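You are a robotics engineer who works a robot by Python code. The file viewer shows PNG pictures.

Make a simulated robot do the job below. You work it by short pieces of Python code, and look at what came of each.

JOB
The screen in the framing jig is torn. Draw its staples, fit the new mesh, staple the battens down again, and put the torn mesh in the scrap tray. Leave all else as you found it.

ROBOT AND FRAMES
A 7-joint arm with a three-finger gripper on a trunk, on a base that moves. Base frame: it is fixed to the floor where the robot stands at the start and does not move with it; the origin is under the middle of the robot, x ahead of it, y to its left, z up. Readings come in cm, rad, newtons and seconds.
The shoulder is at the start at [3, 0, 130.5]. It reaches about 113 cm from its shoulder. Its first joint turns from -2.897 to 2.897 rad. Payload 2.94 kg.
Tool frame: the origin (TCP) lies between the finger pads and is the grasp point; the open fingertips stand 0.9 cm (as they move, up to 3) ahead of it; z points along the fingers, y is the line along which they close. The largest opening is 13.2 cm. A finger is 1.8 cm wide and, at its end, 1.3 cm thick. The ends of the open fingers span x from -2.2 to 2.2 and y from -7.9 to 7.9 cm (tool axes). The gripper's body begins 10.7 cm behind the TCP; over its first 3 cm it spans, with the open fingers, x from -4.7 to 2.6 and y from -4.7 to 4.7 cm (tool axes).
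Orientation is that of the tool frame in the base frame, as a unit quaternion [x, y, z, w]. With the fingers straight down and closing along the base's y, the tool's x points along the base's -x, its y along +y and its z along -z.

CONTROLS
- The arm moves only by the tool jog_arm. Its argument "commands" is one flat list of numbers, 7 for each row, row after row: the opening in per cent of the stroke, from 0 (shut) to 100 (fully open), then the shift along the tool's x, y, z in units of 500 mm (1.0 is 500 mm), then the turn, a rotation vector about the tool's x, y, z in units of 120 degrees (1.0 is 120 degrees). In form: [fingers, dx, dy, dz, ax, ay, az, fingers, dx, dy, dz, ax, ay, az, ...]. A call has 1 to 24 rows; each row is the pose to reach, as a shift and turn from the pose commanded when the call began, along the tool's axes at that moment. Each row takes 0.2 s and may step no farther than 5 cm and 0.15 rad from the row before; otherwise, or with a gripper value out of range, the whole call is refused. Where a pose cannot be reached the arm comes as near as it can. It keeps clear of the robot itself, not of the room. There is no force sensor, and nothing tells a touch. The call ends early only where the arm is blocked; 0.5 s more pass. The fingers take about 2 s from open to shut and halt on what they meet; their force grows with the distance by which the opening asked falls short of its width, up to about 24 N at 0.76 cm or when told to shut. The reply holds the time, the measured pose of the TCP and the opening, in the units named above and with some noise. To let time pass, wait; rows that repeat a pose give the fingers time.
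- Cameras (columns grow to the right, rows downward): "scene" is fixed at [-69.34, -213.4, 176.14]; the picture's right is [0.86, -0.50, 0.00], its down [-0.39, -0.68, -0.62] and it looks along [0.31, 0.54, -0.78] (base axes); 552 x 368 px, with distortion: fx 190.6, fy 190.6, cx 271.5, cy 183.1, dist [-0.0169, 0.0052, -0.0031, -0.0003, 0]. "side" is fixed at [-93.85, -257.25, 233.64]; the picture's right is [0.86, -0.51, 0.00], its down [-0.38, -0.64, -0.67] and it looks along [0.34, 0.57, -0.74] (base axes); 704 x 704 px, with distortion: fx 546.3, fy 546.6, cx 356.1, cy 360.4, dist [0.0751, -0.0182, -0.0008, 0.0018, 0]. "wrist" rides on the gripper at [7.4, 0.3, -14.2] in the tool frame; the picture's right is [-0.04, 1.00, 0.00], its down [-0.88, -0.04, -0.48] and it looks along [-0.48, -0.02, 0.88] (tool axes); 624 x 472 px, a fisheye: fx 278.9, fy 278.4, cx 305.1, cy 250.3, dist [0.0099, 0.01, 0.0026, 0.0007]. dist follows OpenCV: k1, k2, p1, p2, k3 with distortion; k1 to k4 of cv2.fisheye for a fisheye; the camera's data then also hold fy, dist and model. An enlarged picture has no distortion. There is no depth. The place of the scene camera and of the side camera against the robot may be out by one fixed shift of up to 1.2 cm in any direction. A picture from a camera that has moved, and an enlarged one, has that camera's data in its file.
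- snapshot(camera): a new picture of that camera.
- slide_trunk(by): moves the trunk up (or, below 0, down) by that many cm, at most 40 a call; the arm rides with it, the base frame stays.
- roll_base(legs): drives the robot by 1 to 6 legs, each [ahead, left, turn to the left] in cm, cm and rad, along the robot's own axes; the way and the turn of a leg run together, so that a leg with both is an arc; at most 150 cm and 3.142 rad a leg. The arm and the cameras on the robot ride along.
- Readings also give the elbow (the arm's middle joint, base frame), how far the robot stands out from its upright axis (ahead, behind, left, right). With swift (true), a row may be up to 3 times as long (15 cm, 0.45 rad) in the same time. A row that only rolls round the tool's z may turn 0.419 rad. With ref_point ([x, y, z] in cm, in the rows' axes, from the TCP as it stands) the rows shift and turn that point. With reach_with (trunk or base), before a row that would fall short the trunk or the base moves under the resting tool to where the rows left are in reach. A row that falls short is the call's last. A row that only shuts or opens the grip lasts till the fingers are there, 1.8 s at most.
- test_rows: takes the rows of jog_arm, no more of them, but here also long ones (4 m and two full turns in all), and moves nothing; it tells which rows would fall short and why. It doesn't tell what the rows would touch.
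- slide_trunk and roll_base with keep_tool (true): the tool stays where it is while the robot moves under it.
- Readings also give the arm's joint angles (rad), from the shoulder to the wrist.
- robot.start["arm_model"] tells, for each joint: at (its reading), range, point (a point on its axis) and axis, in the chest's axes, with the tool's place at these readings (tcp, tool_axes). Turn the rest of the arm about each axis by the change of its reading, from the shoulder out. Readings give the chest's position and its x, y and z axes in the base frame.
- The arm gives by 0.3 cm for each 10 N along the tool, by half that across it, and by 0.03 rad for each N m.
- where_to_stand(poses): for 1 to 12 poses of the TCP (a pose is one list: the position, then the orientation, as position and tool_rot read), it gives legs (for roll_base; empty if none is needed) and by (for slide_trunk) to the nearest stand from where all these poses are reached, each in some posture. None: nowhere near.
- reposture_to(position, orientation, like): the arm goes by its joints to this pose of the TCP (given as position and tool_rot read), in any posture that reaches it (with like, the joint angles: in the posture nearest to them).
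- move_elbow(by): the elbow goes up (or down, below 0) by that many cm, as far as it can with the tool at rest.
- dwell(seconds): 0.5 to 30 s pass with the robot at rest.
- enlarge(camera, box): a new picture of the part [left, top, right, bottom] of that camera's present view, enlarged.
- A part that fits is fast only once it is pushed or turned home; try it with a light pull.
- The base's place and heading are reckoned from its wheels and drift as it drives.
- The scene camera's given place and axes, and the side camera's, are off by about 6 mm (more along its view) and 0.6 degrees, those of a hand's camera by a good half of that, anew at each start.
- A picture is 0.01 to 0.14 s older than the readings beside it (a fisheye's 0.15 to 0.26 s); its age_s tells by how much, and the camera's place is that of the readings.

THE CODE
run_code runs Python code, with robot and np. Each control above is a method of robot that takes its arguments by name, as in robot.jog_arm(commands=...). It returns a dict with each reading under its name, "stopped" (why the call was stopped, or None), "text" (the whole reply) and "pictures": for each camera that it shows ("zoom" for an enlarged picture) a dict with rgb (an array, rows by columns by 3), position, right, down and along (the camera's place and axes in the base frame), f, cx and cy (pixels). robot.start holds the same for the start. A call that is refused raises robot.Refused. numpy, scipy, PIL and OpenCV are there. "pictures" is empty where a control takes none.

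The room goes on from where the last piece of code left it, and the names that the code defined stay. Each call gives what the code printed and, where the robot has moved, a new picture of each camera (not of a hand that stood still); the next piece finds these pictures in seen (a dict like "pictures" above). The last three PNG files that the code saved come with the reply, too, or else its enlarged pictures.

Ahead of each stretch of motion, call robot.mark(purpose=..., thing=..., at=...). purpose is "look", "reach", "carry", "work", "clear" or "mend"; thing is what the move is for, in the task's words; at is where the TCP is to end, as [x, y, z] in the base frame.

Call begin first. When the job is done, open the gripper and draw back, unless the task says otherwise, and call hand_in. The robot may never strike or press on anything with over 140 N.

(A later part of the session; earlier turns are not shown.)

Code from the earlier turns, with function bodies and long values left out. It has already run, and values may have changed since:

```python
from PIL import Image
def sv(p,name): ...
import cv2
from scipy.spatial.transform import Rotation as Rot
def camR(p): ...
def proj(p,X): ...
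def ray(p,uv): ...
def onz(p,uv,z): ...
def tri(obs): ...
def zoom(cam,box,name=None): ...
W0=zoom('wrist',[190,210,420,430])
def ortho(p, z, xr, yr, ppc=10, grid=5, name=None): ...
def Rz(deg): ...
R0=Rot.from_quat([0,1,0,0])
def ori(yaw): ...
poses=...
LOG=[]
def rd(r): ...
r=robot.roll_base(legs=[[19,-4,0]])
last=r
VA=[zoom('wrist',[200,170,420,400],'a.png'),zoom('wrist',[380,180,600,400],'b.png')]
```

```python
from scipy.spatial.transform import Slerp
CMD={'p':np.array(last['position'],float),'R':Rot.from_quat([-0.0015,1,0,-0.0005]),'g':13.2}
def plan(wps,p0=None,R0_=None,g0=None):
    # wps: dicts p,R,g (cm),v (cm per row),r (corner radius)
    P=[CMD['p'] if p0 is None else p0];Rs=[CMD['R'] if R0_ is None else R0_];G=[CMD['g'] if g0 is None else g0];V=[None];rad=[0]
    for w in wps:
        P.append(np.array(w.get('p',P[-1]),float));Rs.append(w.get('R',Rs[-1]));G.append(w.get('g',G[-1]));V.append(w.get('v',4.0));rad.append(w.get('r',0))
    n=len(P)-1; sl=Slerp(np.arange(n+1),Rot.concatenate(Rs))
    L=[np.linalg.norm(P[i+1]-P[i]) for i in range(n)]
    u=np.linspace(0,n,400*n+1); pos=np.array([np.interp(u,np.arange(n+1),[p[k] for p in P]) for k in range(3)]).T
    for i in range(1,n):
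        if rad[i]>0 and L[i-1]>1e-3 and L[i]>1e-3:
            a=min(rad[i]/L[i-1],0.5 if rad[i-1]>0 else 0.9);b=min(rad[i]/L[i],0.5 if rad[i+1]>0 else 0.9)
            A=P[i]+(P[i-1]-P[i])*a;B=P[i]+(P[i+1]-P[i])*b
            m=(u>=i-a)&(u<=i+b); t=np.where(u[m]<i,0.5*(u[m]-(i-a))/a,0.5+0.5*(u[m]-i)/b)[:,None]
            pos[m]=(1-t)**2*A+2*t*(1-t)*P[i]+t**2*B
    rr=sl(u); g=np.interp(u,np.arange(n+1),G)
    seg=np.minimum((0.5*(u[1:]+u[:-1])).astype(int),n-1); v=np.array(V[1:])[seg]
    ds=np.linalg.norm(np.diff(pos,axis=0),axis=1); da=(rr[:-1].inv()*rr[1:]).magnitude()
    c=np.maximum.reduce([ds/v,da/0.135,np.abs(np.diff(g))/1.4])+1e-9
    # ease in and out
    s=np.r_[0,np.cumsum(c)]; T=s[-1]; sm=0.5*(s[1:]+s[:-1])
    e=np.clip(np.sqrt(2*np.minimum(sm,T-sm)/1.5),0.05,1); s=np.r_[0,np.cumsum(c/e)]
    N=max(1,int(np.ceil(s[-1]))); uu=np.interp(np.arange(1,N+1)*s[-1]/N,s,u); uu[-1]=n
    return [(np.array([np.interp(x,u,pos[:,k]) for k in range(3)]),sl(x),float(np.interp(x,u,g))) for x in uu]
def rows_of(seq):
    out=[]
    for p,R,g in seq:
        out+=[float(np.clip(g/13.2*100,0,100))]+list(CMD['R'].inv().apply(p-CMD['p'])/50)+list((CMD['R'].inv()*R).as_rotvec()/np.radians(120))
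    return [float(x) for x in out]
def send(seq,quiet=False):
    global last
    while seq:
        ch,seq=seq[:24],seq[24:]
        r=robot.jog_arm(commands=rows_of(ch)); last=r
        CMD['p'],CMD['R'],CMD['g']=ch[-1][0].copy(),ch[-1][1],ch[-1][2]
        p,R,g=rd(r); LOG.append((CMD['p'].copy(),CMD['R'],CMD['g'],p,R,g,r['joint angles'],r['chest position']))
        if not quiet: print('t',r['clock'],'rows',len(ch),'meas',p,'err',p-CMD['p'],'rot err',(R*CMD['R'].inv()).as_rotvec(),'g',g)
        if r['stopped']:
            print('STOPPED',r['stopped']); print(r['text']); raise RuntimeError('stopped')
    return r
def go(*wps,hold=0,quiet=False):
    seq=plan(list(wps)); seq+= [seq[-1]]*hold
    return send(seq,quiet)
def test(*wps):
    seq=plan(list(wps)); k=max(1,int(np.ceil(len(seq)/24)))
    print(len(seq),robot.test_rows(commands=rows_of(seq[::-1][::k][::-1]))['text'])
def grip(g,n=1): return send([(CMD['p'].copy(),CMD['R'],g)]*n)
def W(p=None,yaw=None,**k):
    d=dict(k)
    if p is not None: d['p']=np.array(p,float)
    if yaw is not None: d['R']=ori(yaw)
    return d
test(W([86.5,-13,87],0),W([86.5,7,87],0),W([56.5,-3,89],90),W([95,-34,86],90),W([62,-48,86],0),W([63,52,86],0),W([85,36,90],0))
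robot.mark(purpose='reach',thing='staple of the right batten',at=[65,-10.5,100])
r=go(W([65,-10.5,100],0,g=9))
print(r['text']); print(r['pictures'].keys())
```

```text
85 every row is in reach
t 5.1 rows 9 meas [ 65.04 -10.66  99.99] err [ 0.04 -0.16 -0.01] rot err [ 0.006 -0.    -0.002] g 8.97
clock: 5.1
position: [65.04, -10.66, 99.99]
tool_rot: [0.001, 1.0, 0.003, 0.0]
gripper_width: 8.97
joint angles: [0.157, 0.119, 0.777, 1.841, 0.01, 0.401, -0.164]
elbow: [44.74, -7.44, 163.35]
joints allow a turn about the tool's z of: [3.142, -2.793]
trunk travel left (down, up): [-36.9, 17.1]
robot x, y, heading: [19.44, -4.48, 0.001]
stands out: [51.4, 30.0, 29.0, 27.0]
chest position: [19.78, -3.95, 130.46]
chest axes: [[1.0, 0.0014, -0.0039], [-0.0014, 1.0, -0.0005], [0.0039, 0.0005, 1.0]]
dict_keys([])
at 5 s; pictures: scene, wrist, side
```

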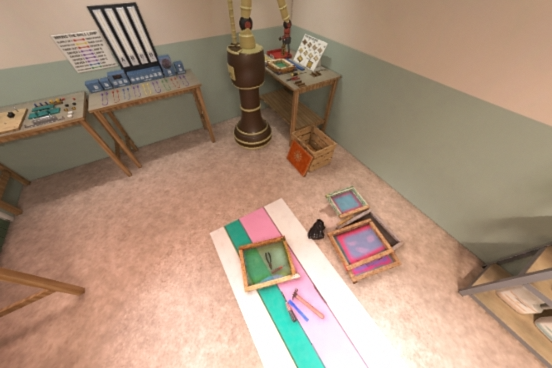

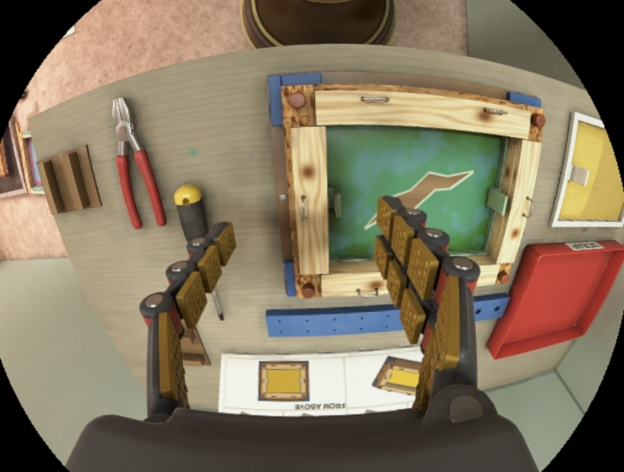

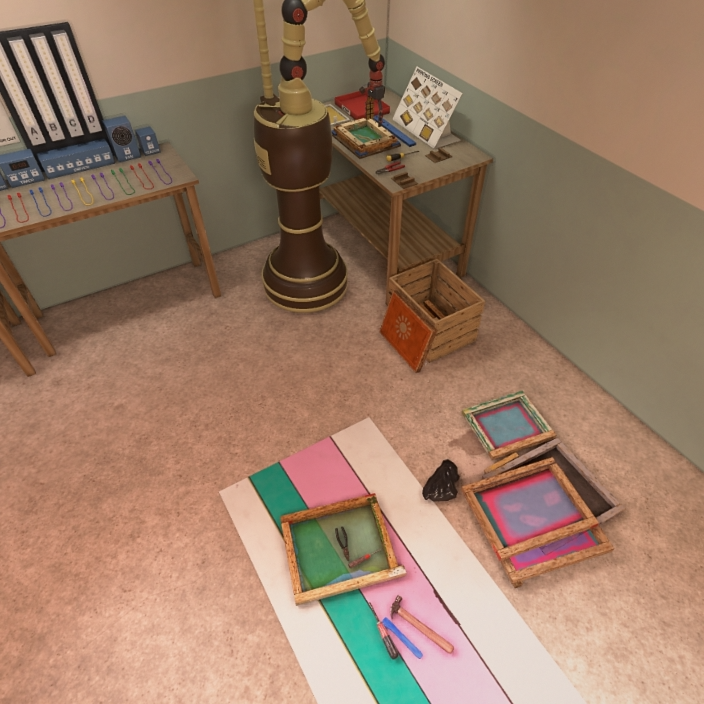

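```python
import time,os,glob
VIEWS={}
def capture(name,box=(104,30,624,420),step=104,pad=4):
    t=time.time(); tiles=[]
    nx=max(1,int(np.ceil((box[2]-box[0])/step)));ny=max(1,int(np.ceil((box[3]-box[1])/step)))
    for i in range(nx):
        for j in range(ny):
            l=box[0]+(box[2]-box[0])*i/nx;r_=box[0]+(box[2]-box[0])*(i+1)/nx;tp=box[1]+(box[3]-box[1])*j/ny;b=box[1]+(box[3]-box[1])*(j+1)/ny
            try: tiles.append(zoom('wrist',[max(0,l-pad),max(0,tp-pad),min(624,r_+pad),min(472,b+pad)]))
            except Exception as e: print('skip',i,j,str(e)[:80])
    p,R,g=rd(last)
    VIEWS[name]=dict(tiles=tiles,p=p,R=R,g=g,cmd=(CMD['p'].copy(),CMD['R']),position=np.array(tiles[0]['position']),Rc=camR(tiles[0]))
    print(name,len(tiles),'tiles',round(time.time()-t,1),'s'); return VIEWS[name]
def sample(v,C):
    # C: HxWx3 directions in camera axes
    H,Wd=C.shape[:2]; out=np.zeros((H,Wd,3),np.uint8); best=np.full((H,Wd),-1e9)
    z=np.maximum(C[...,2],1e-6); x=C[...,0]/z;y=C[...,1]/z
    for t in v['tiles']:
        h,w=t['rgb'].shape[:2]; u=x*t['f']+t['cx'];vv=y*t['f']+t['cy']
        m=np.minimum(np.minimum(u,w-1-u),np.minimum(vv,h-1-vv)); sc=np.where(m>1,t['f']+np.minimum(m,30),-1e9)
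        k=sc>best
        if k.any():
            im=cv2.remap(np.ascontiguousarray(t['rgb']).astype(np.uint8),np.clip(u,-9,9999).astype(np.float32),np.clip(vv,-9,9999).astype(np.float32),cv2.INTER_CUBIC)
            out[k]=im[k];best[k]=sc[k]
    return out
CAL=dict(dt=np.zeros(3),dr=np.zeros(3))
def vpose(v,cal=None):
    cal=cal or CAL
    Rc=Rot.from_rotvec(cal['dr']).as_matrix()@v['Rc']   # world->camera
    return v['position']+v['Rc'].T@cal['dt'],Rc
def vortho(v,z,xr,yr,ppc=20,grid=2,name=None):
    xs=xr[1]-np.arange(int((xr[1]-xr[0])*ppc))/ppc; ys=yr[1]-np.arange(int((yr[1]-yr[0])*ppc))/ppc
    X,Y=np.meshgrid(xs,ys,indexing='ij'); o,Rc=vpose(v)
    im=sample(v,(np.dstack([X,Y,np.full(X.shape,z)])-o)@Rc.T)
    if grid:
        for x in np.arange(np.ceil(xr[0]/grid)*grid,xr[1],grid):
            r=int(round((xr[1]-x)*ppc)); cv2.line(im,(0,r),(8,r),(0,0,0),1); cv2.putText(im,'%g'%x,(10,r+4),0,0.4,(0,0,0),1)
            for y in np.arange(np.ceil(yr[0]/grid)*grid,yr[1],grid):
                c=int(round((yr[1]-y)*ppc)); cv2.circle(im,(c,r),1,(255,0,255),-1)
        for y in np.arange(np.ceil(yr[0]/grid)*grid,yr[1],grid):
            c=int(round((yr[1]-y)*ppc)); cv2.line(im,(c,0),(c,8),(0,0,0),1); cv2.putText(im,'%g'%y,(c-10,20),0,0.4,(0,0,0),1)
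    if name: Image.fromarray(im).save(name)
    return im
v=capture('h1')
print([round(t['f']) for t in v['tiles']])
_=vortho(v,88,(52,84),(-16,24),ppc=28,name='a.png')
_=vortho(v,84.2,(80,93),(-20,22),ppc=28,name='b.png')
Z=zoom('wrist',[270,170,350,250],'c.png')
```

```text
h1 20 tiles 31.0 s
[736, 994, 1087, 886, 992, 1388, 1455, 1243, 963, 1358, 1426, 1215, 686, 929, 1021, 822, 396, 304, 268, 340]
at 5 s; pictures: a.png, b.png, c.png
```

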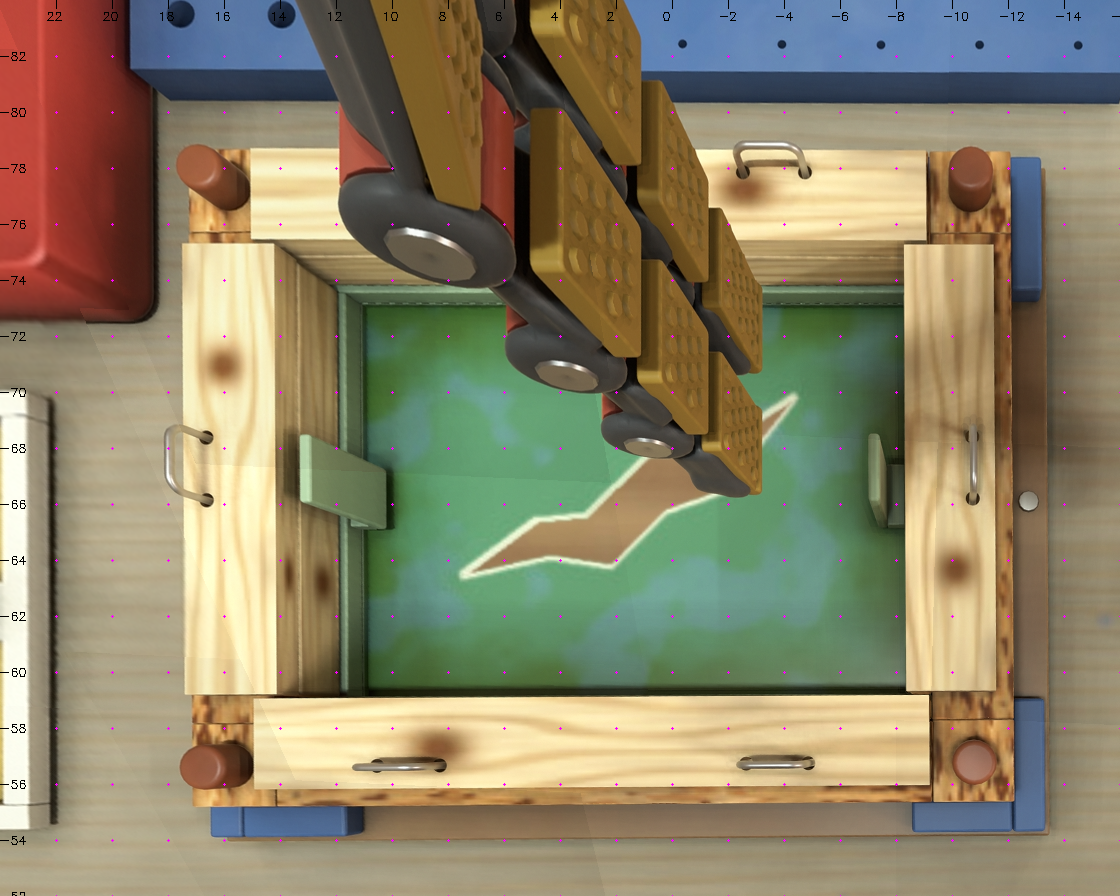

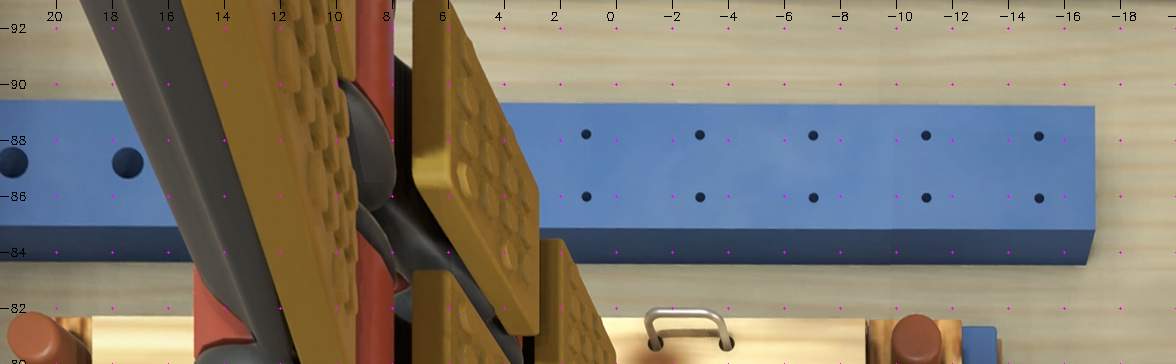

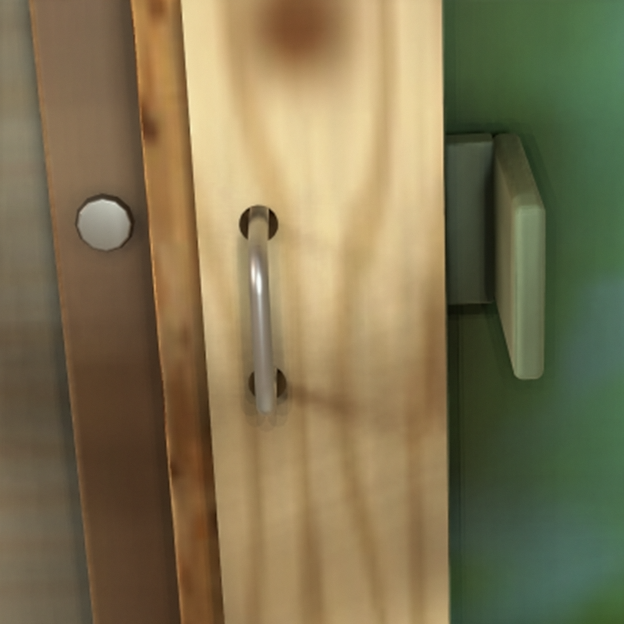

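```python
v=VIEWS['h1']
print('cam in tool',v['R'].inv().apply(v['position']-v['p'])); print(v['Rc']@v['R'].as_matrix())
p=robot.start['pictures']['wrist']; Rt=Rot.from_quat(robot.start['tool_rot'])
print('cam in tool',Rt.inv().apply(p['position']-np.array(robot.start['position']))); print(camR(p)@Rt.as_matrix())
FA=zoom('wrist',[355,185,455,305],'a.png'); FB=zoom('wrist',[170,205,260,305],'b.png')
FS=zoom('side',[350,70,410,130],'c.png')
```

```text
cam in tool [  7.151   0.482 -14.347]
[[-0.043  0.999  0.002]
 [-0.878 -0.036 -0.477]
 [-0.476 -0.022  0.879]]
cam in tool [  7.358   0.225 -14.225]
[[-0.046  0.999  0.   ]
 [-0.878 -0.04  -0.477]
 [-0.476 -0.022  0.879]]
at 5 s; pictures: a.png, b.png, c.png
```

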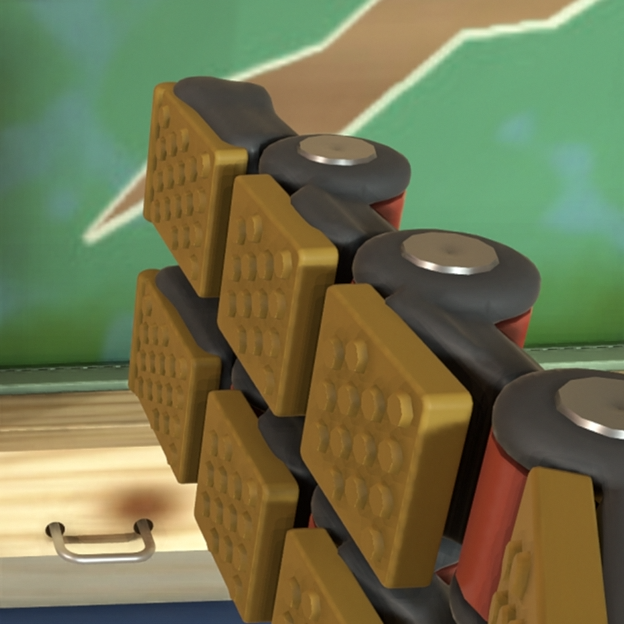

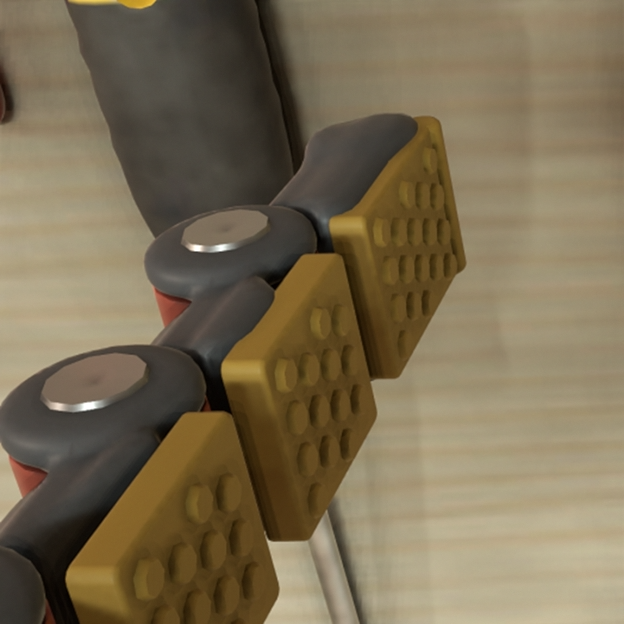

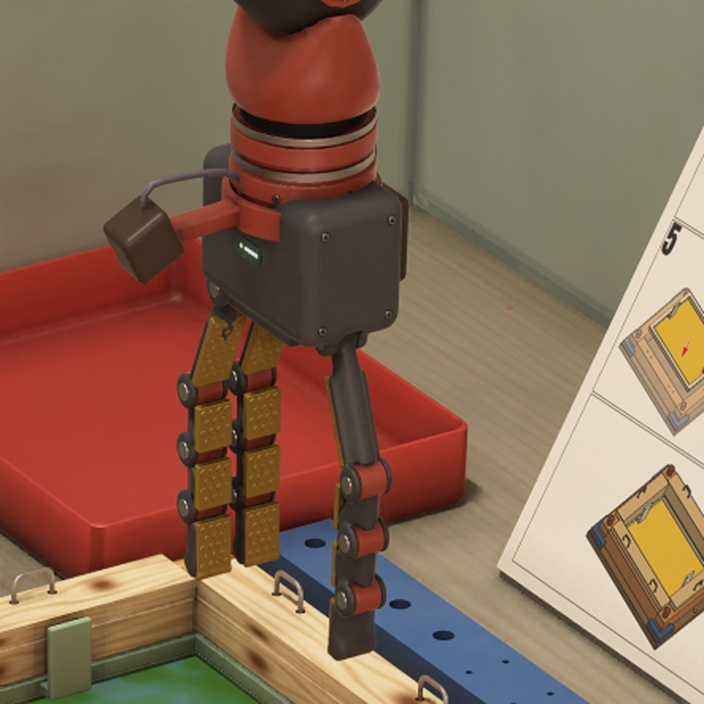

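```python
MT=np.array([7.36,0.28,-14.22])
M_=np.array([[-0.0445,0.999,0.001],[-0.878,-0.038,-0.477],[-0.476,-0.022,0.879]]);u_,_,vt_=np.linalg.svd(M_);MR=u_@vt_  # tool->camera
def tool_of(pos,Rc):
    Rt=Rc.T@MR; return pos-Rt@MT,Rot.from_matrix(Rt)
for nm,pp in dict(start=W0,roll=VA[0],h1=VIEWS['h1']['tiles'][0]).items():
    a,b=tool_of(np.array(pp['position']),camR(pp)); print(nm,a,(b*R0.inv()).as_rotvec())
def cdir(p,uv): return np.array([(uv[0]-p['cx'])/p['f'],(uv[1]-p['cy'])/p['f'],1.0])
obs=[(FA,(155,84),2.2,1),(FA,(144,213),0.4,1),(FA,(141,272),-0.4,1),(FA,(130,383),-2.2,1),(FB,(438,120),0.9,-1),(FB,(466,265),-0.9,-1)]
for p,uv,x,s in obs:
    d=MR.T@cdir(p,uv); print('by x',MT+d*(x-MT[0])/d[0],' by y',MT+d*(s*4.485-MT[1])/d[1])
print(tri([(FA,(155,84)),(FS,(197,577))]),tri([(FA,(130,383)),(FS,(279,557))]))
```

```text
start [ 41.083 -34.157 107.106] [0.001 0.002 0.   ]
roll [ 60.224 -37.917 107.18 ] [0.003 0.003 0.003]
h1 [ 65.247 -10.462 100.117] [ 0.005  0.    -0.   ]
by x [2.2   4.503 1.799]  by y [2.222 4.485 1.732]
by x [0.4   4.52  1.849]  by y [0.457 4.485 1.717]
by x [-0.4    4.506  1.686]  by y [-0.361  4.485  1.606]
by x [-2.2    4.51   1.762]  by y [-2.144  4.485  1.669]
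by x [ 0.9   -4.644  1.767]  by y [ 1.108 -4.485  1.252]
by x [-0.9   -4.639  1.794]  by y [-0.642 -4.485  1.293]
(array([62.843, -5.787, 98.169]), [0.281, 0.281]) (array([67.242, -5.835, 98.186]), [0.291, 0.291])
at 5 s; pictures: none, as the robot has not moved
```

```python
# re-base the commanded pose on the camera-derived tool pose
a,b=tool_of(VIEWS['h1']['position'],VIEWS['h1']['Rc'])
CMD['p']=a.copy(); CMD['R']=b
robot.mark(purpose='reach',thing='staple of the right batten',at=[67.2,-10.7,90.5])
go(W([67.2,-10.7,93.6],0,g=2.6))
v=capture('h2',box=(150,40,510,400),step=120)
def where(v=None):
    if v is None:
        pp=robot.snapshot(camera='wrist')['pictures']['wrist']; a,b=tool_of(np.array(pp['position']),camR(pp))
    else: a,b=tool_of(v['position'],v['Rc'])
    print('cam-derived',a,'err',a-CMD['p'],'rot err',(b*CMD['R'].inv()).as_rotvec()); return a,b
where(v)
_=vortho(v,88.3,(52,84),(-16,24),ppc=28,name='a.png')
FA=zoom('wrist',[255,180,355,290],'b.png')
```

```text
t 6.7 rows 6 meas [ 67.18 -10.81  93.58] err [-0.02 -0.11 -0.02] rot err [-0.004 -0.002 -0.002] g 2.65
h2 9 tiles 14.5 s
cam-derived [ 67.174 -10.795  93.765] err [-0.026 -0.095  0.165] rot err [-0.006 -0.003 -0.002]
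at 7 s; pictures: scene, wrist, side, a.png, b.png
```

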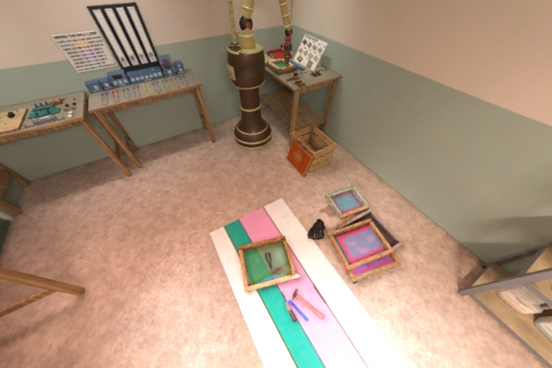

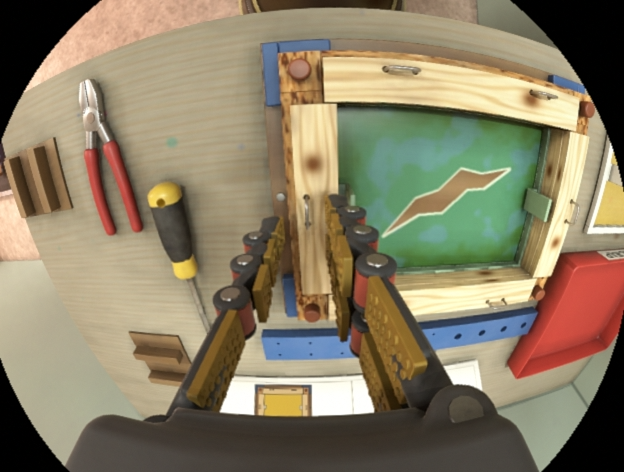

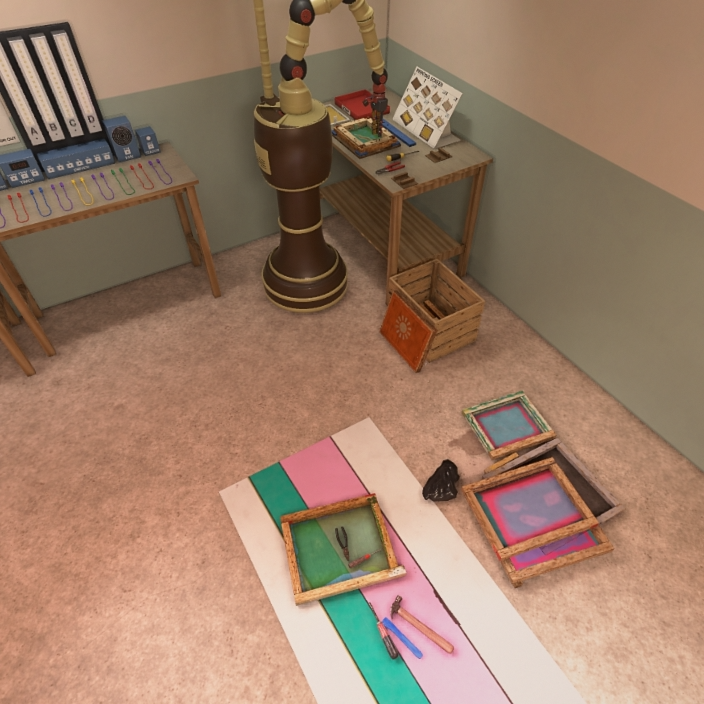

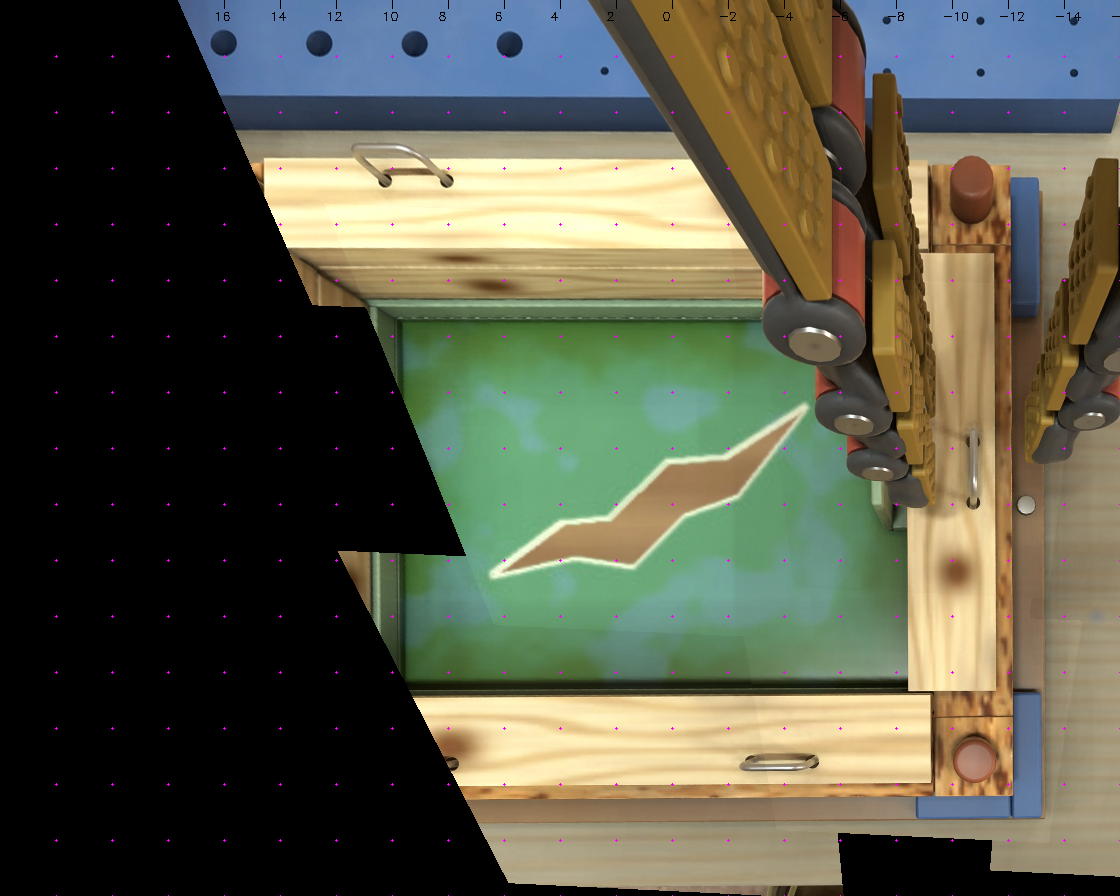

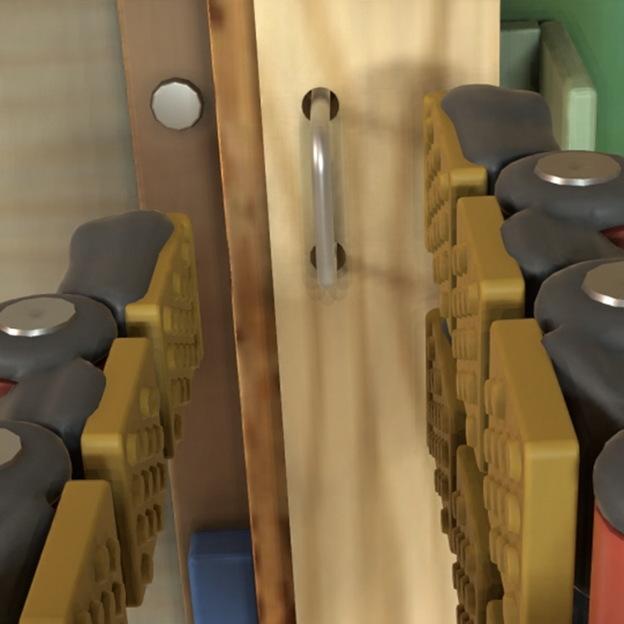

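```python
def more(name,box,step=104):
    old=VIEWS[name]; v=capture(name,box,step); v['tiles']=old['tiles']+v['tiles']
    for k in old:
        if k not in v: v[k]=old[k]
    return v
v=more('h2',(500,60,610,380),80); v=more('h2',(20,60,150,380),110)
def vpose(v,cal=None):
    return v.get('pose',(v['position'],v['Rc']))
sift=cv2.SIFT_create(contrastThreshold=0.012,edgeThreshold=8)
def feats(v,z=86,ppc=28,xr=(48,106),yr=(-54,56)):
    im=vortho(v,z,xr,yr,ppc=ppc,grid=0); o,Rc=vpose(v)
    gr=cv2.cvtColor(im,cv2.COLOR_RGB2GRAY); mask=cv2.erode((im.sum(2)>0).astype(np.uint8)*255,np.ones((25,25),np.uint8))
    kp,de=sift.detectAndCompute(cv2.GaussianBlur(gr,(0,0),0.8),mask)
    keep=[i for i,k in enumerate(kp) if k.size<22]
    pts=np.array([kp[i].pt for i in keep])-0.25
    X=np.c_[xr[1]-pts[:,1]/ppc,yr[1]-pts[:,0]/ppc,np.full(len(pts),z)]
    C=(X-o)@Rc.T; C/=np.linalg.norm(C,axis=1)[:,None]
    de=de[keep]; de=np.sqrt(de/de.sum(1,keepdims=True))
    v['F']=dict(C=C,de=de.astype(np.float32),ang=np.array([kp[i].angle for i in keep]),size=np.array([kp[i].size for i in keep]))
    return len(keep)
print(feats(VIEWS['h1']),feats(VIEWS['h2']))
def tri2(o1,D1,o2,D2):
    w=o2-o1; b=(D1*D2).sum(1); d=D1@w; e=D2@w; den=np.maximum(1-b*b,1e-9)
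    s=(d-b*e)/den; t=(b*d-e)/den; A=o1+D1*s[:,None];B=o2+D2*t[:,None]
    return (A+B)/2,np.linalg.norm(A-B,axis=1)
def match(a,b,tol=0.35):
    Fa,Fb=a['F'],b['F']; oa,Ra=vpose(a); ob,Rb=vpose(b); Da=Fa['C']@Ra; Db=Fb['C']@Rb
    Sm=Fa['de']@Fb['de'].T
    da=np.abs((Fa['ang'][:,None]-Fb['ang'][None]+180)%360-180); Sm[da>20]=0
    ok=np.zeros(Sm.shape,bool)
    for z in np.arange(82,92.1,0.5):
        A=(oa+Da*((z-oa[2])/Da[:,2])[:,None])[:,:2].astype(np.float32);B=(ob+Db*((z-ob[2])/Db[:,2])[:,None])[:,:2].astype(np.float32)
        from scipy.spatial import cKDTree
        m=cKDTree(A).sparse_distance_matrix(cKDTree(B),tol+0.3,output_type='ndarray'); ok[m['i'],m['j']]=True
    Sm[~ok]=0
    j=Sm.argmax(1); i=np.arange(len(j)); s=Sm[i,j]; k=(Sm.argmax(0)[j]==i)&(s>0.93)
    return i[k],j[k]
i,j=match(VIEWS['h1'],VIEWS['h2']); print(len(i))
a,b=VIEWS['h1'],VIEWS['h2']
X,e=tri2(a['position'],a['F']['C'][i]@a['Rc'],b['position'],b['F']['C'][j]@b['Rc'])
print(np.percentile(e,[25,50,75,90]))
im=vortho(a,86,(48,106),(-54,56),ppc=11,grid=0)
o=a['position'];D=a['F']['C'][i]@a['Rc'];A=o+D*((86-o[2])/D[:,2])[:,None]
for q in A: cv2.circle(im,(int((56-q[1])*11),int((106-q[0])*11)),2,(255,0,255),-1)
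Image.fromarray(im).save('a.png')
```

```text
h2 8 tiles 11.7 s
h2 6 tiles 8.4 s
4034 4364
484
[0.022 0.047 0.069 0.118]
at 7 s; pictures: a.png
```

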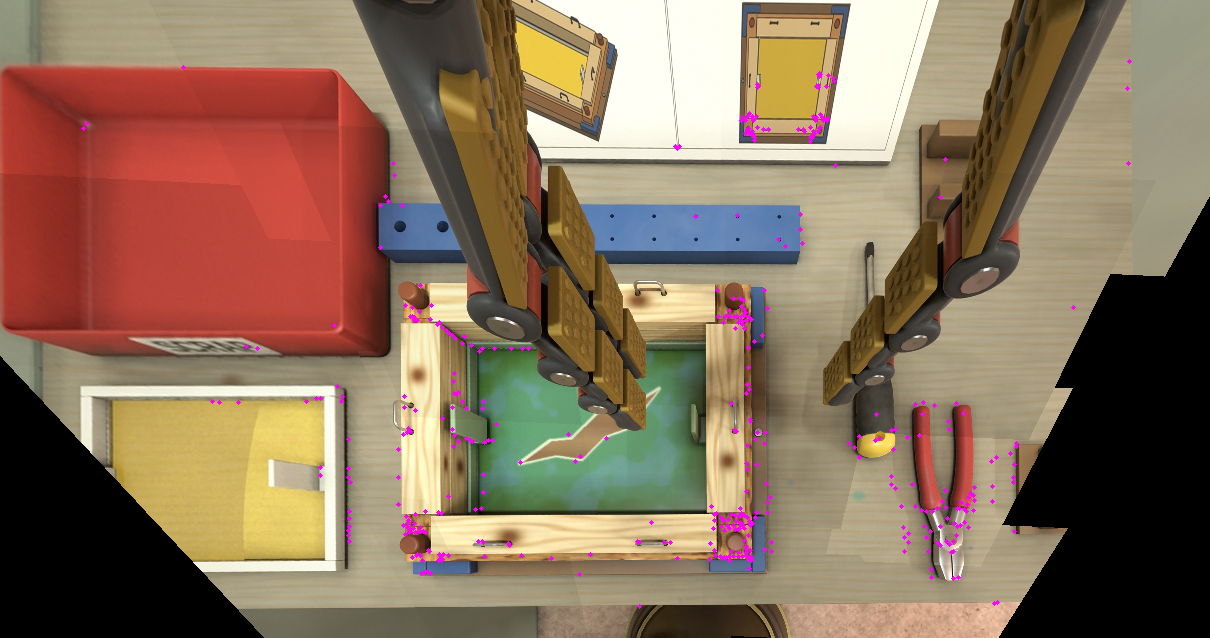

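```python
import scipy.sparse as sp
from scipy.sparse.linalg import spsolve
from scipy.spatial import cKDTree
def feats(v,z=86,ppc=28,xr=(48,106),yr=(-54,56)):
    im=vortho(v,z,xr,yr,ppc=ppc,grid=0); o,Rc=vpose(v)
    gr=cv2.GaussianBlur(cv2.cvtColor(im,cv2.COLOR_RGB2GRAY),(0,0),0.8); mask=cv2.erode((im.sum(2)>0).astype(np.uint8)*255,np.ones((25,25),np.uint8))
    kp=sift.detect(gr,mask); seenk=set(); kk=[]
    for k in kp:
        key=(round(k.pt[0],1),round(k.pt[1],1))
        if key in seenk or k.size>22 or k.size<2.5: continue
        seenk.add(key); k.angle=0; kk.append(k)
    kk,de=sift.compute(gr,kk)
    pts=np.array([k.pt for k in kk])-0.25
    X=np.c_[xr[1]-pts[:,1]/ppc,yr[1]-pts[:,0]/ppc,np.full(len(pts),z)]
    C=(X-o)@Rc.T; C/=np.linalg.norm(C,axis=1)[:,None]
    de=np.sqrt(de/np.maximum(de.sum(1,keepdims=True),1))
    v['F']=dict(C=C,de=de.astype(np.float32),ang=np.zeros(len(kk)),size=np.array([k.size for k in kk]))
    return len(kk)
def disc(v,X,rad=0.18,ppc=100,win=0.6):
    # dark disc near X on the plane z; returns refined point or None
    im=vortho(v,X[2],(X[0]-win,X[0]+win),(X[1]-win,X[1]+win),ppc=ppc,grid=0).astype(float)
    g=cv2.GaussianBlur(im.max(2),(0,0),1.2); bg=np.percentile(g,70); lo=np.percentile(g,1.5)
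    if bg-lo<25: return None
    n,lab,st,ce=cv2.connectedComponentsWithStats((g<(bg+lo)/2).astype(np.uint8)); A=np.pi*(rad*ppc)**2; best=None
    for k in range(1,n):
        x,y,w,h,ar=st[k]
        if 0.65*A<ar<1.4*A and 0.85<w/h<1.18 and ar>0.72*w*h and x>0 and y>0 and x+w<g.shape[1] and y+h<g.shape[0]:
            best=np.array([X[0]+win-ce[k][1]/ppc,X[1]+win-ce[k][0]/ppc,X[2]]),np.sqrt(ar/np.pi)/ppc
    return best
def dirof(v,X):
    o,Rc=vpose(v); c=Rc@(np.asarray(X)-o); return c/np.linalg.norm(c)
PK=np.array([86.75,-15.05,84.55,0.004,4.0,2.2])
def pk(i,s,P=None):
    P=PK if P is None else P
    c,sn=np.cos(P[3]),np.sin(P[3]); a=s*P[5]/2;b=i*P[4]
    return np.array([P[0]+c*a-sn*b,P[1]+sn*a+c*b,P[2]])
def findholes(v,skip=()):
    v['H']={}
    for i in range(10):
        for s in ((-1,1) if i<6 else (0,)):
            if i in skip: continue
            d=disc(v,pk(i,s),rad=0.18 if i<6 else 0.55,win=0.8 if i<6 else 1.3,ppc=80 if i<6 else 40)
            if d is not None: v['H'][(i,s)]=(dirof(v,d[0]),d[0],d[1])
    return v['H']
for n in ('h1','h2'):
    print(n,feats(VIEWS[n]))
    for k,h in findholes(VIEWS[n]).items(): print(k,h[1],round(h[2],3))
```

```text
h1 3204
(0, -1) [ 85.607 -15.046  84.55 ] 0.171
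(0, 1) [ 87.794 -15.033  84.55 ] 0.169
(1, -1) [ 85.625 -11.062  84.55 ] 0.172
(1, 1) [ 87.822 -11.05   84.55 ] 0.172
(2, -1) [85.625 -7.079 84.55 ] 0.172
(2, 1) [87.822 -7.066 84.55 ] 0.173
(3, -1) [85.645 -3.077 84.55 ] 0.172
(3, 1) [87.845 -3.065 84.55 ] 0.173
(4, -1) [85.664  0.936 84.55 ] 0.173
(4, 1) [87.866  0.949 84.55 ] 0.174
(8, 0) [86.843 17.128 84.55 ] 0.545
(9, 0) [86.863 21.204 84.55 ] 0.552
h2 3352
(0, -1) [ 85.535 -15.09   84.55 ] 0.171
(0, 1) [ 87.73  -15.082  84.55 ] 0.169
(1, -1) [ 85.555 -11.118  84.55 ] 0.17
(1, 1) [ 87.754 -11.108  84.55 ] 0.171
(2, 1) [87.777 -7.122 84.55 ] 0.171
(5, -1) [85.622  4.871 84.55 ] 0.168
(6, 0) [86.741  8.908 84.55 ] 0.542
(7, 0) [86.763 12.949 84.55 ] 0.544
(8, 0) [86.783 17.003 84.55 ] 0.549
(9, 0) [86.805 21.072 84.55 ] 0.554
at 7 s; pictures: none, as the robot has not moved
```

```python
HE=np.zeros(6)   # hand-eye error: dt, dr in camera axes
def skew(a): return np.array([[0,-a[2],a[1]],[a[2],0,-a[0]],[-a[1],a[0],0]])
MATCH={}
def movable(X):
    return False
def build_tracks(names):
    par={}
    def f(x):
        while par.setdefault(x,x)!=x: par[x]=par[par[x]]; x=par[x]
        return x
    for ia,a in enumerate(names):
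        for b in names[ia+1:]:
            if (a,b) not in MATCH: MATCH[(a,b)]=match(VIEWS[a],VIEWS[b])
            for i,j in zip(*MATCH[(a,b)]): par[f((a,int(i)))]=f((b,int(j)))
    T={}
    for x in list(par): T.setdefault(f(x),[]).append(x)
    return [t for t in T.values() if len(set(n for n,_ in t))==len(t)]
def triN(os_,ds):
    A=np.zeros((3,3));b=np.zeros(3)
    for o,d in zip(os_,ds): M=np.eye(3)-np.outer(d,d);A+=M;b+=M@o
    w=np.linalg.eigvalsh(A); return np.linalg.solve(A+1e-9*np.eye(3),b),w[0]
def BA(names,iters=12,free_scale=False,verbose=True):
    global PK,HE,MAP
    tr=build_tracks(names); idx={n:k for k,n in enumerate(names)}; nv=len(names)
    O=np.array([vpose(VIEWS[n])[0] for n in names]); RC=np.array([vpose(VIEWS[n])[1] for n in names])
    Xs=[];ov=[];op=[];oc=[];keep=[]
    for t in tr:
        cs=[VIEWS[n]['F']['C'][i] for n,i in t]; ks=[idx[n] for n,_ in t]
        X,w=triN(O[ks],[RC[k].T@c for k,c in zip(ks,cs)])
        if w<2e-4 or not(81.5<X[2]<100): continue
        for k,c in zip(ks,cs): ov.append(k);op.append(len(Xs));oc.append(c)
        Xs.append(X);keep.append(t)
    Xs=np.array(Xs);ov=np.array(ov);op=np.array(op);oc=np.array(oc); n0=6*nv+12
    def basis(c):
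        e1=np.cross(c,[0,1,0.01]);e1/=np.linalg.norm(e1,axis=1)[:,None]; return np.stack([e1,np.cross(c,e1)],1)
    E=basis(oc)
    hv=[(idx[n],k,h[0]) for n in names for k,h in VIEWS[n].get('H',{}).items()]
    hE=basis(np.array([h[2] for h in hv])); P=PK.copy(); he=HE.copy()
    for it in range(iters):
        c=np.einsum('nij,nj->ni',RC[ov],Xs[op]-O[ov]); L=np.linalg.norm(c,axis=1); u=c/L[:,None]
        res=np.einsum('nij,nj->ni',E,u); sg=0.0005; rn=np.linalg.norm(res,axis=1)
        cs=max(1.2,8*0.6**it)*sg; w=1/np.sqrt(1+(rn/cs)**2)/sg
        JX=np.einsum('nij,njk->nik',E,RC[ov])/L[:,None,None]; JR=np.cross(u[:,None,:],E)
        rows=[];cols=[];vals=[]; n=len(ov); ri=np.arange(2*n).reshape(n,2)
        for J,cb in ((-JX,6*ov),(JR,6*ov+3),(JX,n0+3*op)):
            rows.append(np.repeat(ri[:,:,None],3,2).ravel());cols.append(np.broadcast_to(cb[:,None,None]+np.arange(3),(n,2,3)).ravel());vals.append((J*w[:,None,None]).ravel())
        J1=sp.csr_matrix((np.concatenate(vals),(np.concatenate(rows),np.concatenate(cols))),shape=(2*n,n0+3*len(Xs))); r1=(res*w[:,None]).ravel()
        D=[];r2=[];hres=[]
        for (k,key,cd),e in zip(hv,hE):
            X=pk(*key,P);c=RC[k]@(X-O[k]);Lh=np.linalg.norm(c);uu=c/Lh; rr=e@uu; hres.append(np.linalg.norm(rr)*Lh); s=(0.00025 if key[0]<6 else 0.0005)*np.sqrt(1+(np.linalg.norm(rr)/max(0.0008,0.008*0.6**it))**2)
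            row=np.zeros((2,n0));jx=e@RC[k]/Lh;row[:,6*k:6*k+3]=-jx;row[:,6*k+3:6*k+6]=np.cross(uu,e)
            row[:,6*nv:6*nv+6]=jx@np.array([(pk(*key,P+1e-5*np.eye(6)[q])-X)/1e-5 for q in range(6)]).T
            D.append(row/s);r2.append(rr/s)
        pri=[]
        for k,nm in enumerate(names):
            v=VIEWS[nm]; row=np.zeros((6,n0)); row[:3,6*k:6*k+3]=np.eye(3);row[:3,6*nv+6:6*nv+9]=-v['Rc'].T;row[3:,6*k+3:6*k+6]=np.eye(3);row[3:,6*nv+9:6*nv+12]=-np.eye(3)
            rr=np.r_[O[k]-v['position']-v['Rc'].T@he[:3],Rot.from_matrix(RC[k]@v['Rc'].T).as_rotvec()-he[3:]]; pri.append(rr); s=np.r_[[0.1]*3,[0.002]*3]
            D.append(row/s[:,None]);r2.append(rr/s)
        row=np.zeros((8,n0));row[:6,6*nv+6:]=np.eye(6);row[6,6*nv+4]=1;row[7,6*nv+5]=1;s=np.r_[[0.15]*3,[0.005]*3,0.3 if free_scale else 0.001,0.05]
        D.append(row/s[:,None]);r2.append(np.r_[he,P[4]-4,P[5]-2.2]/s)
        D=np.vstack(D); J=sp.vstack([J1,sp.hstack([sp.csr_matrix(D),sp.csr_matrix((len(D),3*len(Xs)))])]).tocsr(); r=np.r_[r1,np.concatenate(r2)]
        dx=spsolve((J.T@J+1e-2*sp.eye(J.shape[1])).tocsc(),-J.T@r)
        for k in range(nv): O[k]+=dx[6*k:6*k+3];RC[k]=Rot.from_rotvec(dx[6*k+3:6*k+6]).as_matrix()@RC[k]
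        P+=dx[6*nv:6*nv+6];he+=dx[6*nv+6:n0];Xs+=dx[n0:].reshape(-1,3)
    PK=P;HE=he
    for k,nm in enumerate(names): VIEWS[nm]['pose']=(O[k].copy(),RC[k].copy())
    good=rn<0.0012; cnt=np.bincount(op[good],minlength=len(Xs)); MAP=[]
    for q,t in enumerate(keep):
        if cnt[q]>=2 and cnt[q]>=0.7*len(t):
            ks=[idx[n] for n,_ in t]; _,w=triN(O[ks],[(Xs[q]-O[k])/np.linalg.norm(Xs[q]-O[k]) for k in ks]); MAP.append((Xs[q].copy(),t,w))
    if verbose:
        print('tracks',len(Xs),'good',len(MAP),'median res',np.median(rn).round(5),'hole res cm',np.round(np.percentile(hres,[50,90,100]),4));print('PK',PK,'HE',HE)
        for nm,rr in zip(names,pri): print(nm,'prior res',rr)
BA(['h1','h2'])
for n,f in (('h1','a.png'),('h2','b.png')): _=vortho(VIEWS[n],88.3,(52,84),(-16,24),ppc=28,name=f)
```

```text
tracks 418 good 342 median res 0.00017 hole res cm [0.006 0.008 0.01 ]
PK [ 86.822 -15.357  84.403   0.006   4.      2.203] HE [-0.002  0.     0.002 -0.001  0.008  0.005]
h1 prior res [-0.061  0.051 -0.094  0.003  0.002  0.001]
h2 prior res [ 0.061 -0.051  0.094 -0.003 -0.001  0.   ]
at 7 s; pictures: a.png, b.png
```

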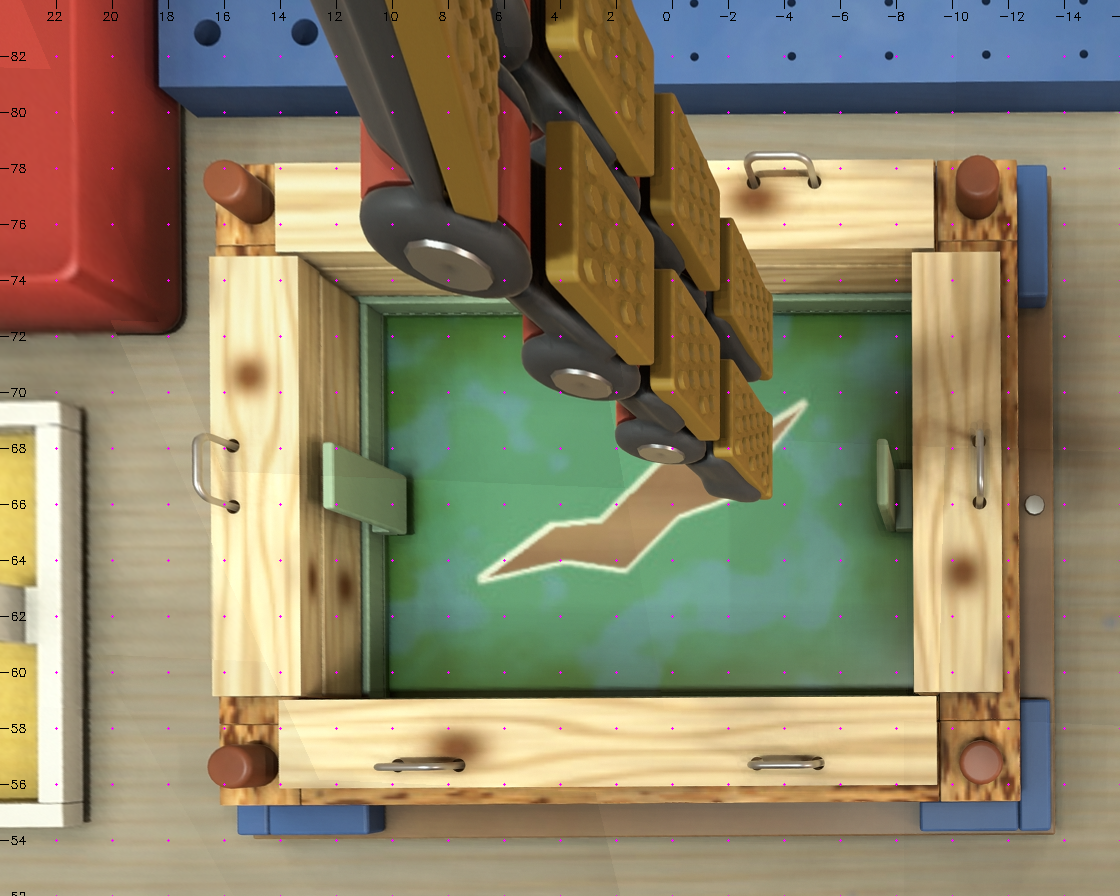

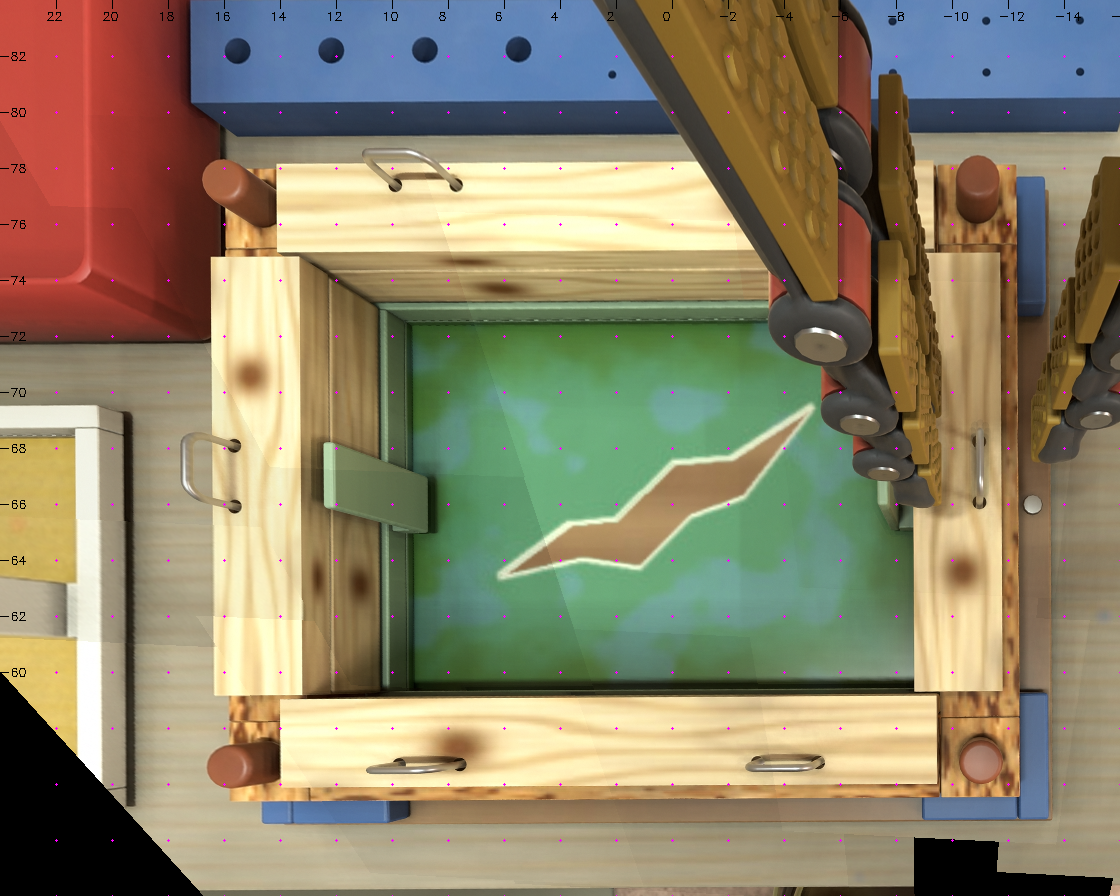

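```python
def vray(v,X):  # ray through a point X (picked on some plane)
    o=vpose(v)[0]; d=np.asarray(X,float)-o; return o,d/np.linalg.norm(d)
def vtri(*obs):
    os_,ds=zip(*[vray(VIEWS[n],X) for n,X in obs]); X,_=triN(os_,ds)
    return X,np.array([np.linalg.norm(np.cross(X-o,d)) for o,d in zip(os_,ds)])
def patch(v,c,z,win=2,ppc=80,tick=0.5,marks=()):
    im=vortho(v,z,(c[0]-win,c[0]+win),(c[1]-win,c[1]+win),ppc=ppc,grid=0)
    for q in marks:
        o=vpose(v)[0]; q=np.asarray(q,float); q=o+(q-o)*(z-o[2])/(q[2]-o[2])
        cv2.drawMarker(im,(int(round((c[1]+win-q[1])*ppc)),int(round((c[0]+win-q[0])*ppc))),(255,0,255),cv2.MARKER_CROSS,7,1)
    return im
def montage(ims,ncol,name):
    h=max(i.shape[0] for i in ims);w=max(i.shape[1] for i in ims); nr=-(-len(ims)//ncol); M=np.zeros((nr*h,ncol*w,3),np.uint8)
    for k,i in enumerate(ims): M[k//ncol*h:k//ncol*h+i.shape[0],k%ncol*w:k%ncol*w+i.shape[1]]=i
    Image.fromarray(M).save(name)
STP=dict(R=(67.15,-11.0),L=(67.0,15.65),NR=(56.75,-4.1),NL=(56.7,8.7),FR=(77.5,-4.0),FL=(77.4,8.8))
montage([patch(VIEWS[n],STP[k],88.2,win=2,ppc=75) for n in ('h1','h2') for k in ('R','L','NR')],3,'a.png')
montage([patch(VIEWS[n],STP[k],88.2,win=2,ppc=75) for n in ('h1','h2') for k in ('NL','FR','FL')],3,'b.png')
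Xs=np.array([m[0] for m in MAP]); w=np.array([m[2] for m in MAP])
for nm,c in dict(NR=(57,-11),NL=(57,15),FR=(77,-11),FL=(77,15)).items():
    k=(np.abs(Xs[:,0]-c[0])<2)&(np.abs(Xs[:,1]-c[1])<2); print(nm,np.sort(Xs[k,2]).round(2))
for p,uv,x,s in [(FA,(428,96),2.2,1),(FA,(426,237),0.4,1),(FA,(429,312),-0.4,1),(FA,(189,216),0.9,-1),(FA,(203,355),-0.9,-1)]:
    d=MR.T@cdir(p,uv); print('by x',MT+d*(x-MT[0])/d[0])
```

```text
NR [86.93 86.96 87.02 87.03 87.05 87.06 87.08 87.09 87.1  87.11 87.11 87.12 87.14 87.15 87.15 87.15 87.16 87.16 87.16 87.19 87.19 87.19 87.2  87.22
 87.23 87.24 87.24 87.29 87.29 87.29 87.36 87.36 87.37 87.56 87.91 87.96 87.97]
NL [87.1  87.15 87.16 87.16 87.17 87.18 87.18 87.18 87.18 87.19 87.19 87.2  87.2  87.21 87.21 87.22 87.23 87.23 87.24 87.33 88.21]
FR [86.69 86.74 86.82 86.83 86.92 87.   87.03 87.03 87.04 87.05 87.06 87.08 87.08 87.1  87.11 87.11 87.13 87.13 87.14 87.3  87.62 87.83 87.91 88.07
 88.24 88.44]
FL [87.18 87.2  87.22 87.22 87.24 87.24 87.25 87.28 87.43 87.71 88.1  88.1 ]
by x [2.2   1.304 2.225]
by x [0.4   1.286 2.547]
by x [-0.4    1.291  2.183]
by x [ 0.9   -1.439  2.252]
by x [-0.9   -1.421  2.285]
at 7 s; pictures: a.png, b.png
```

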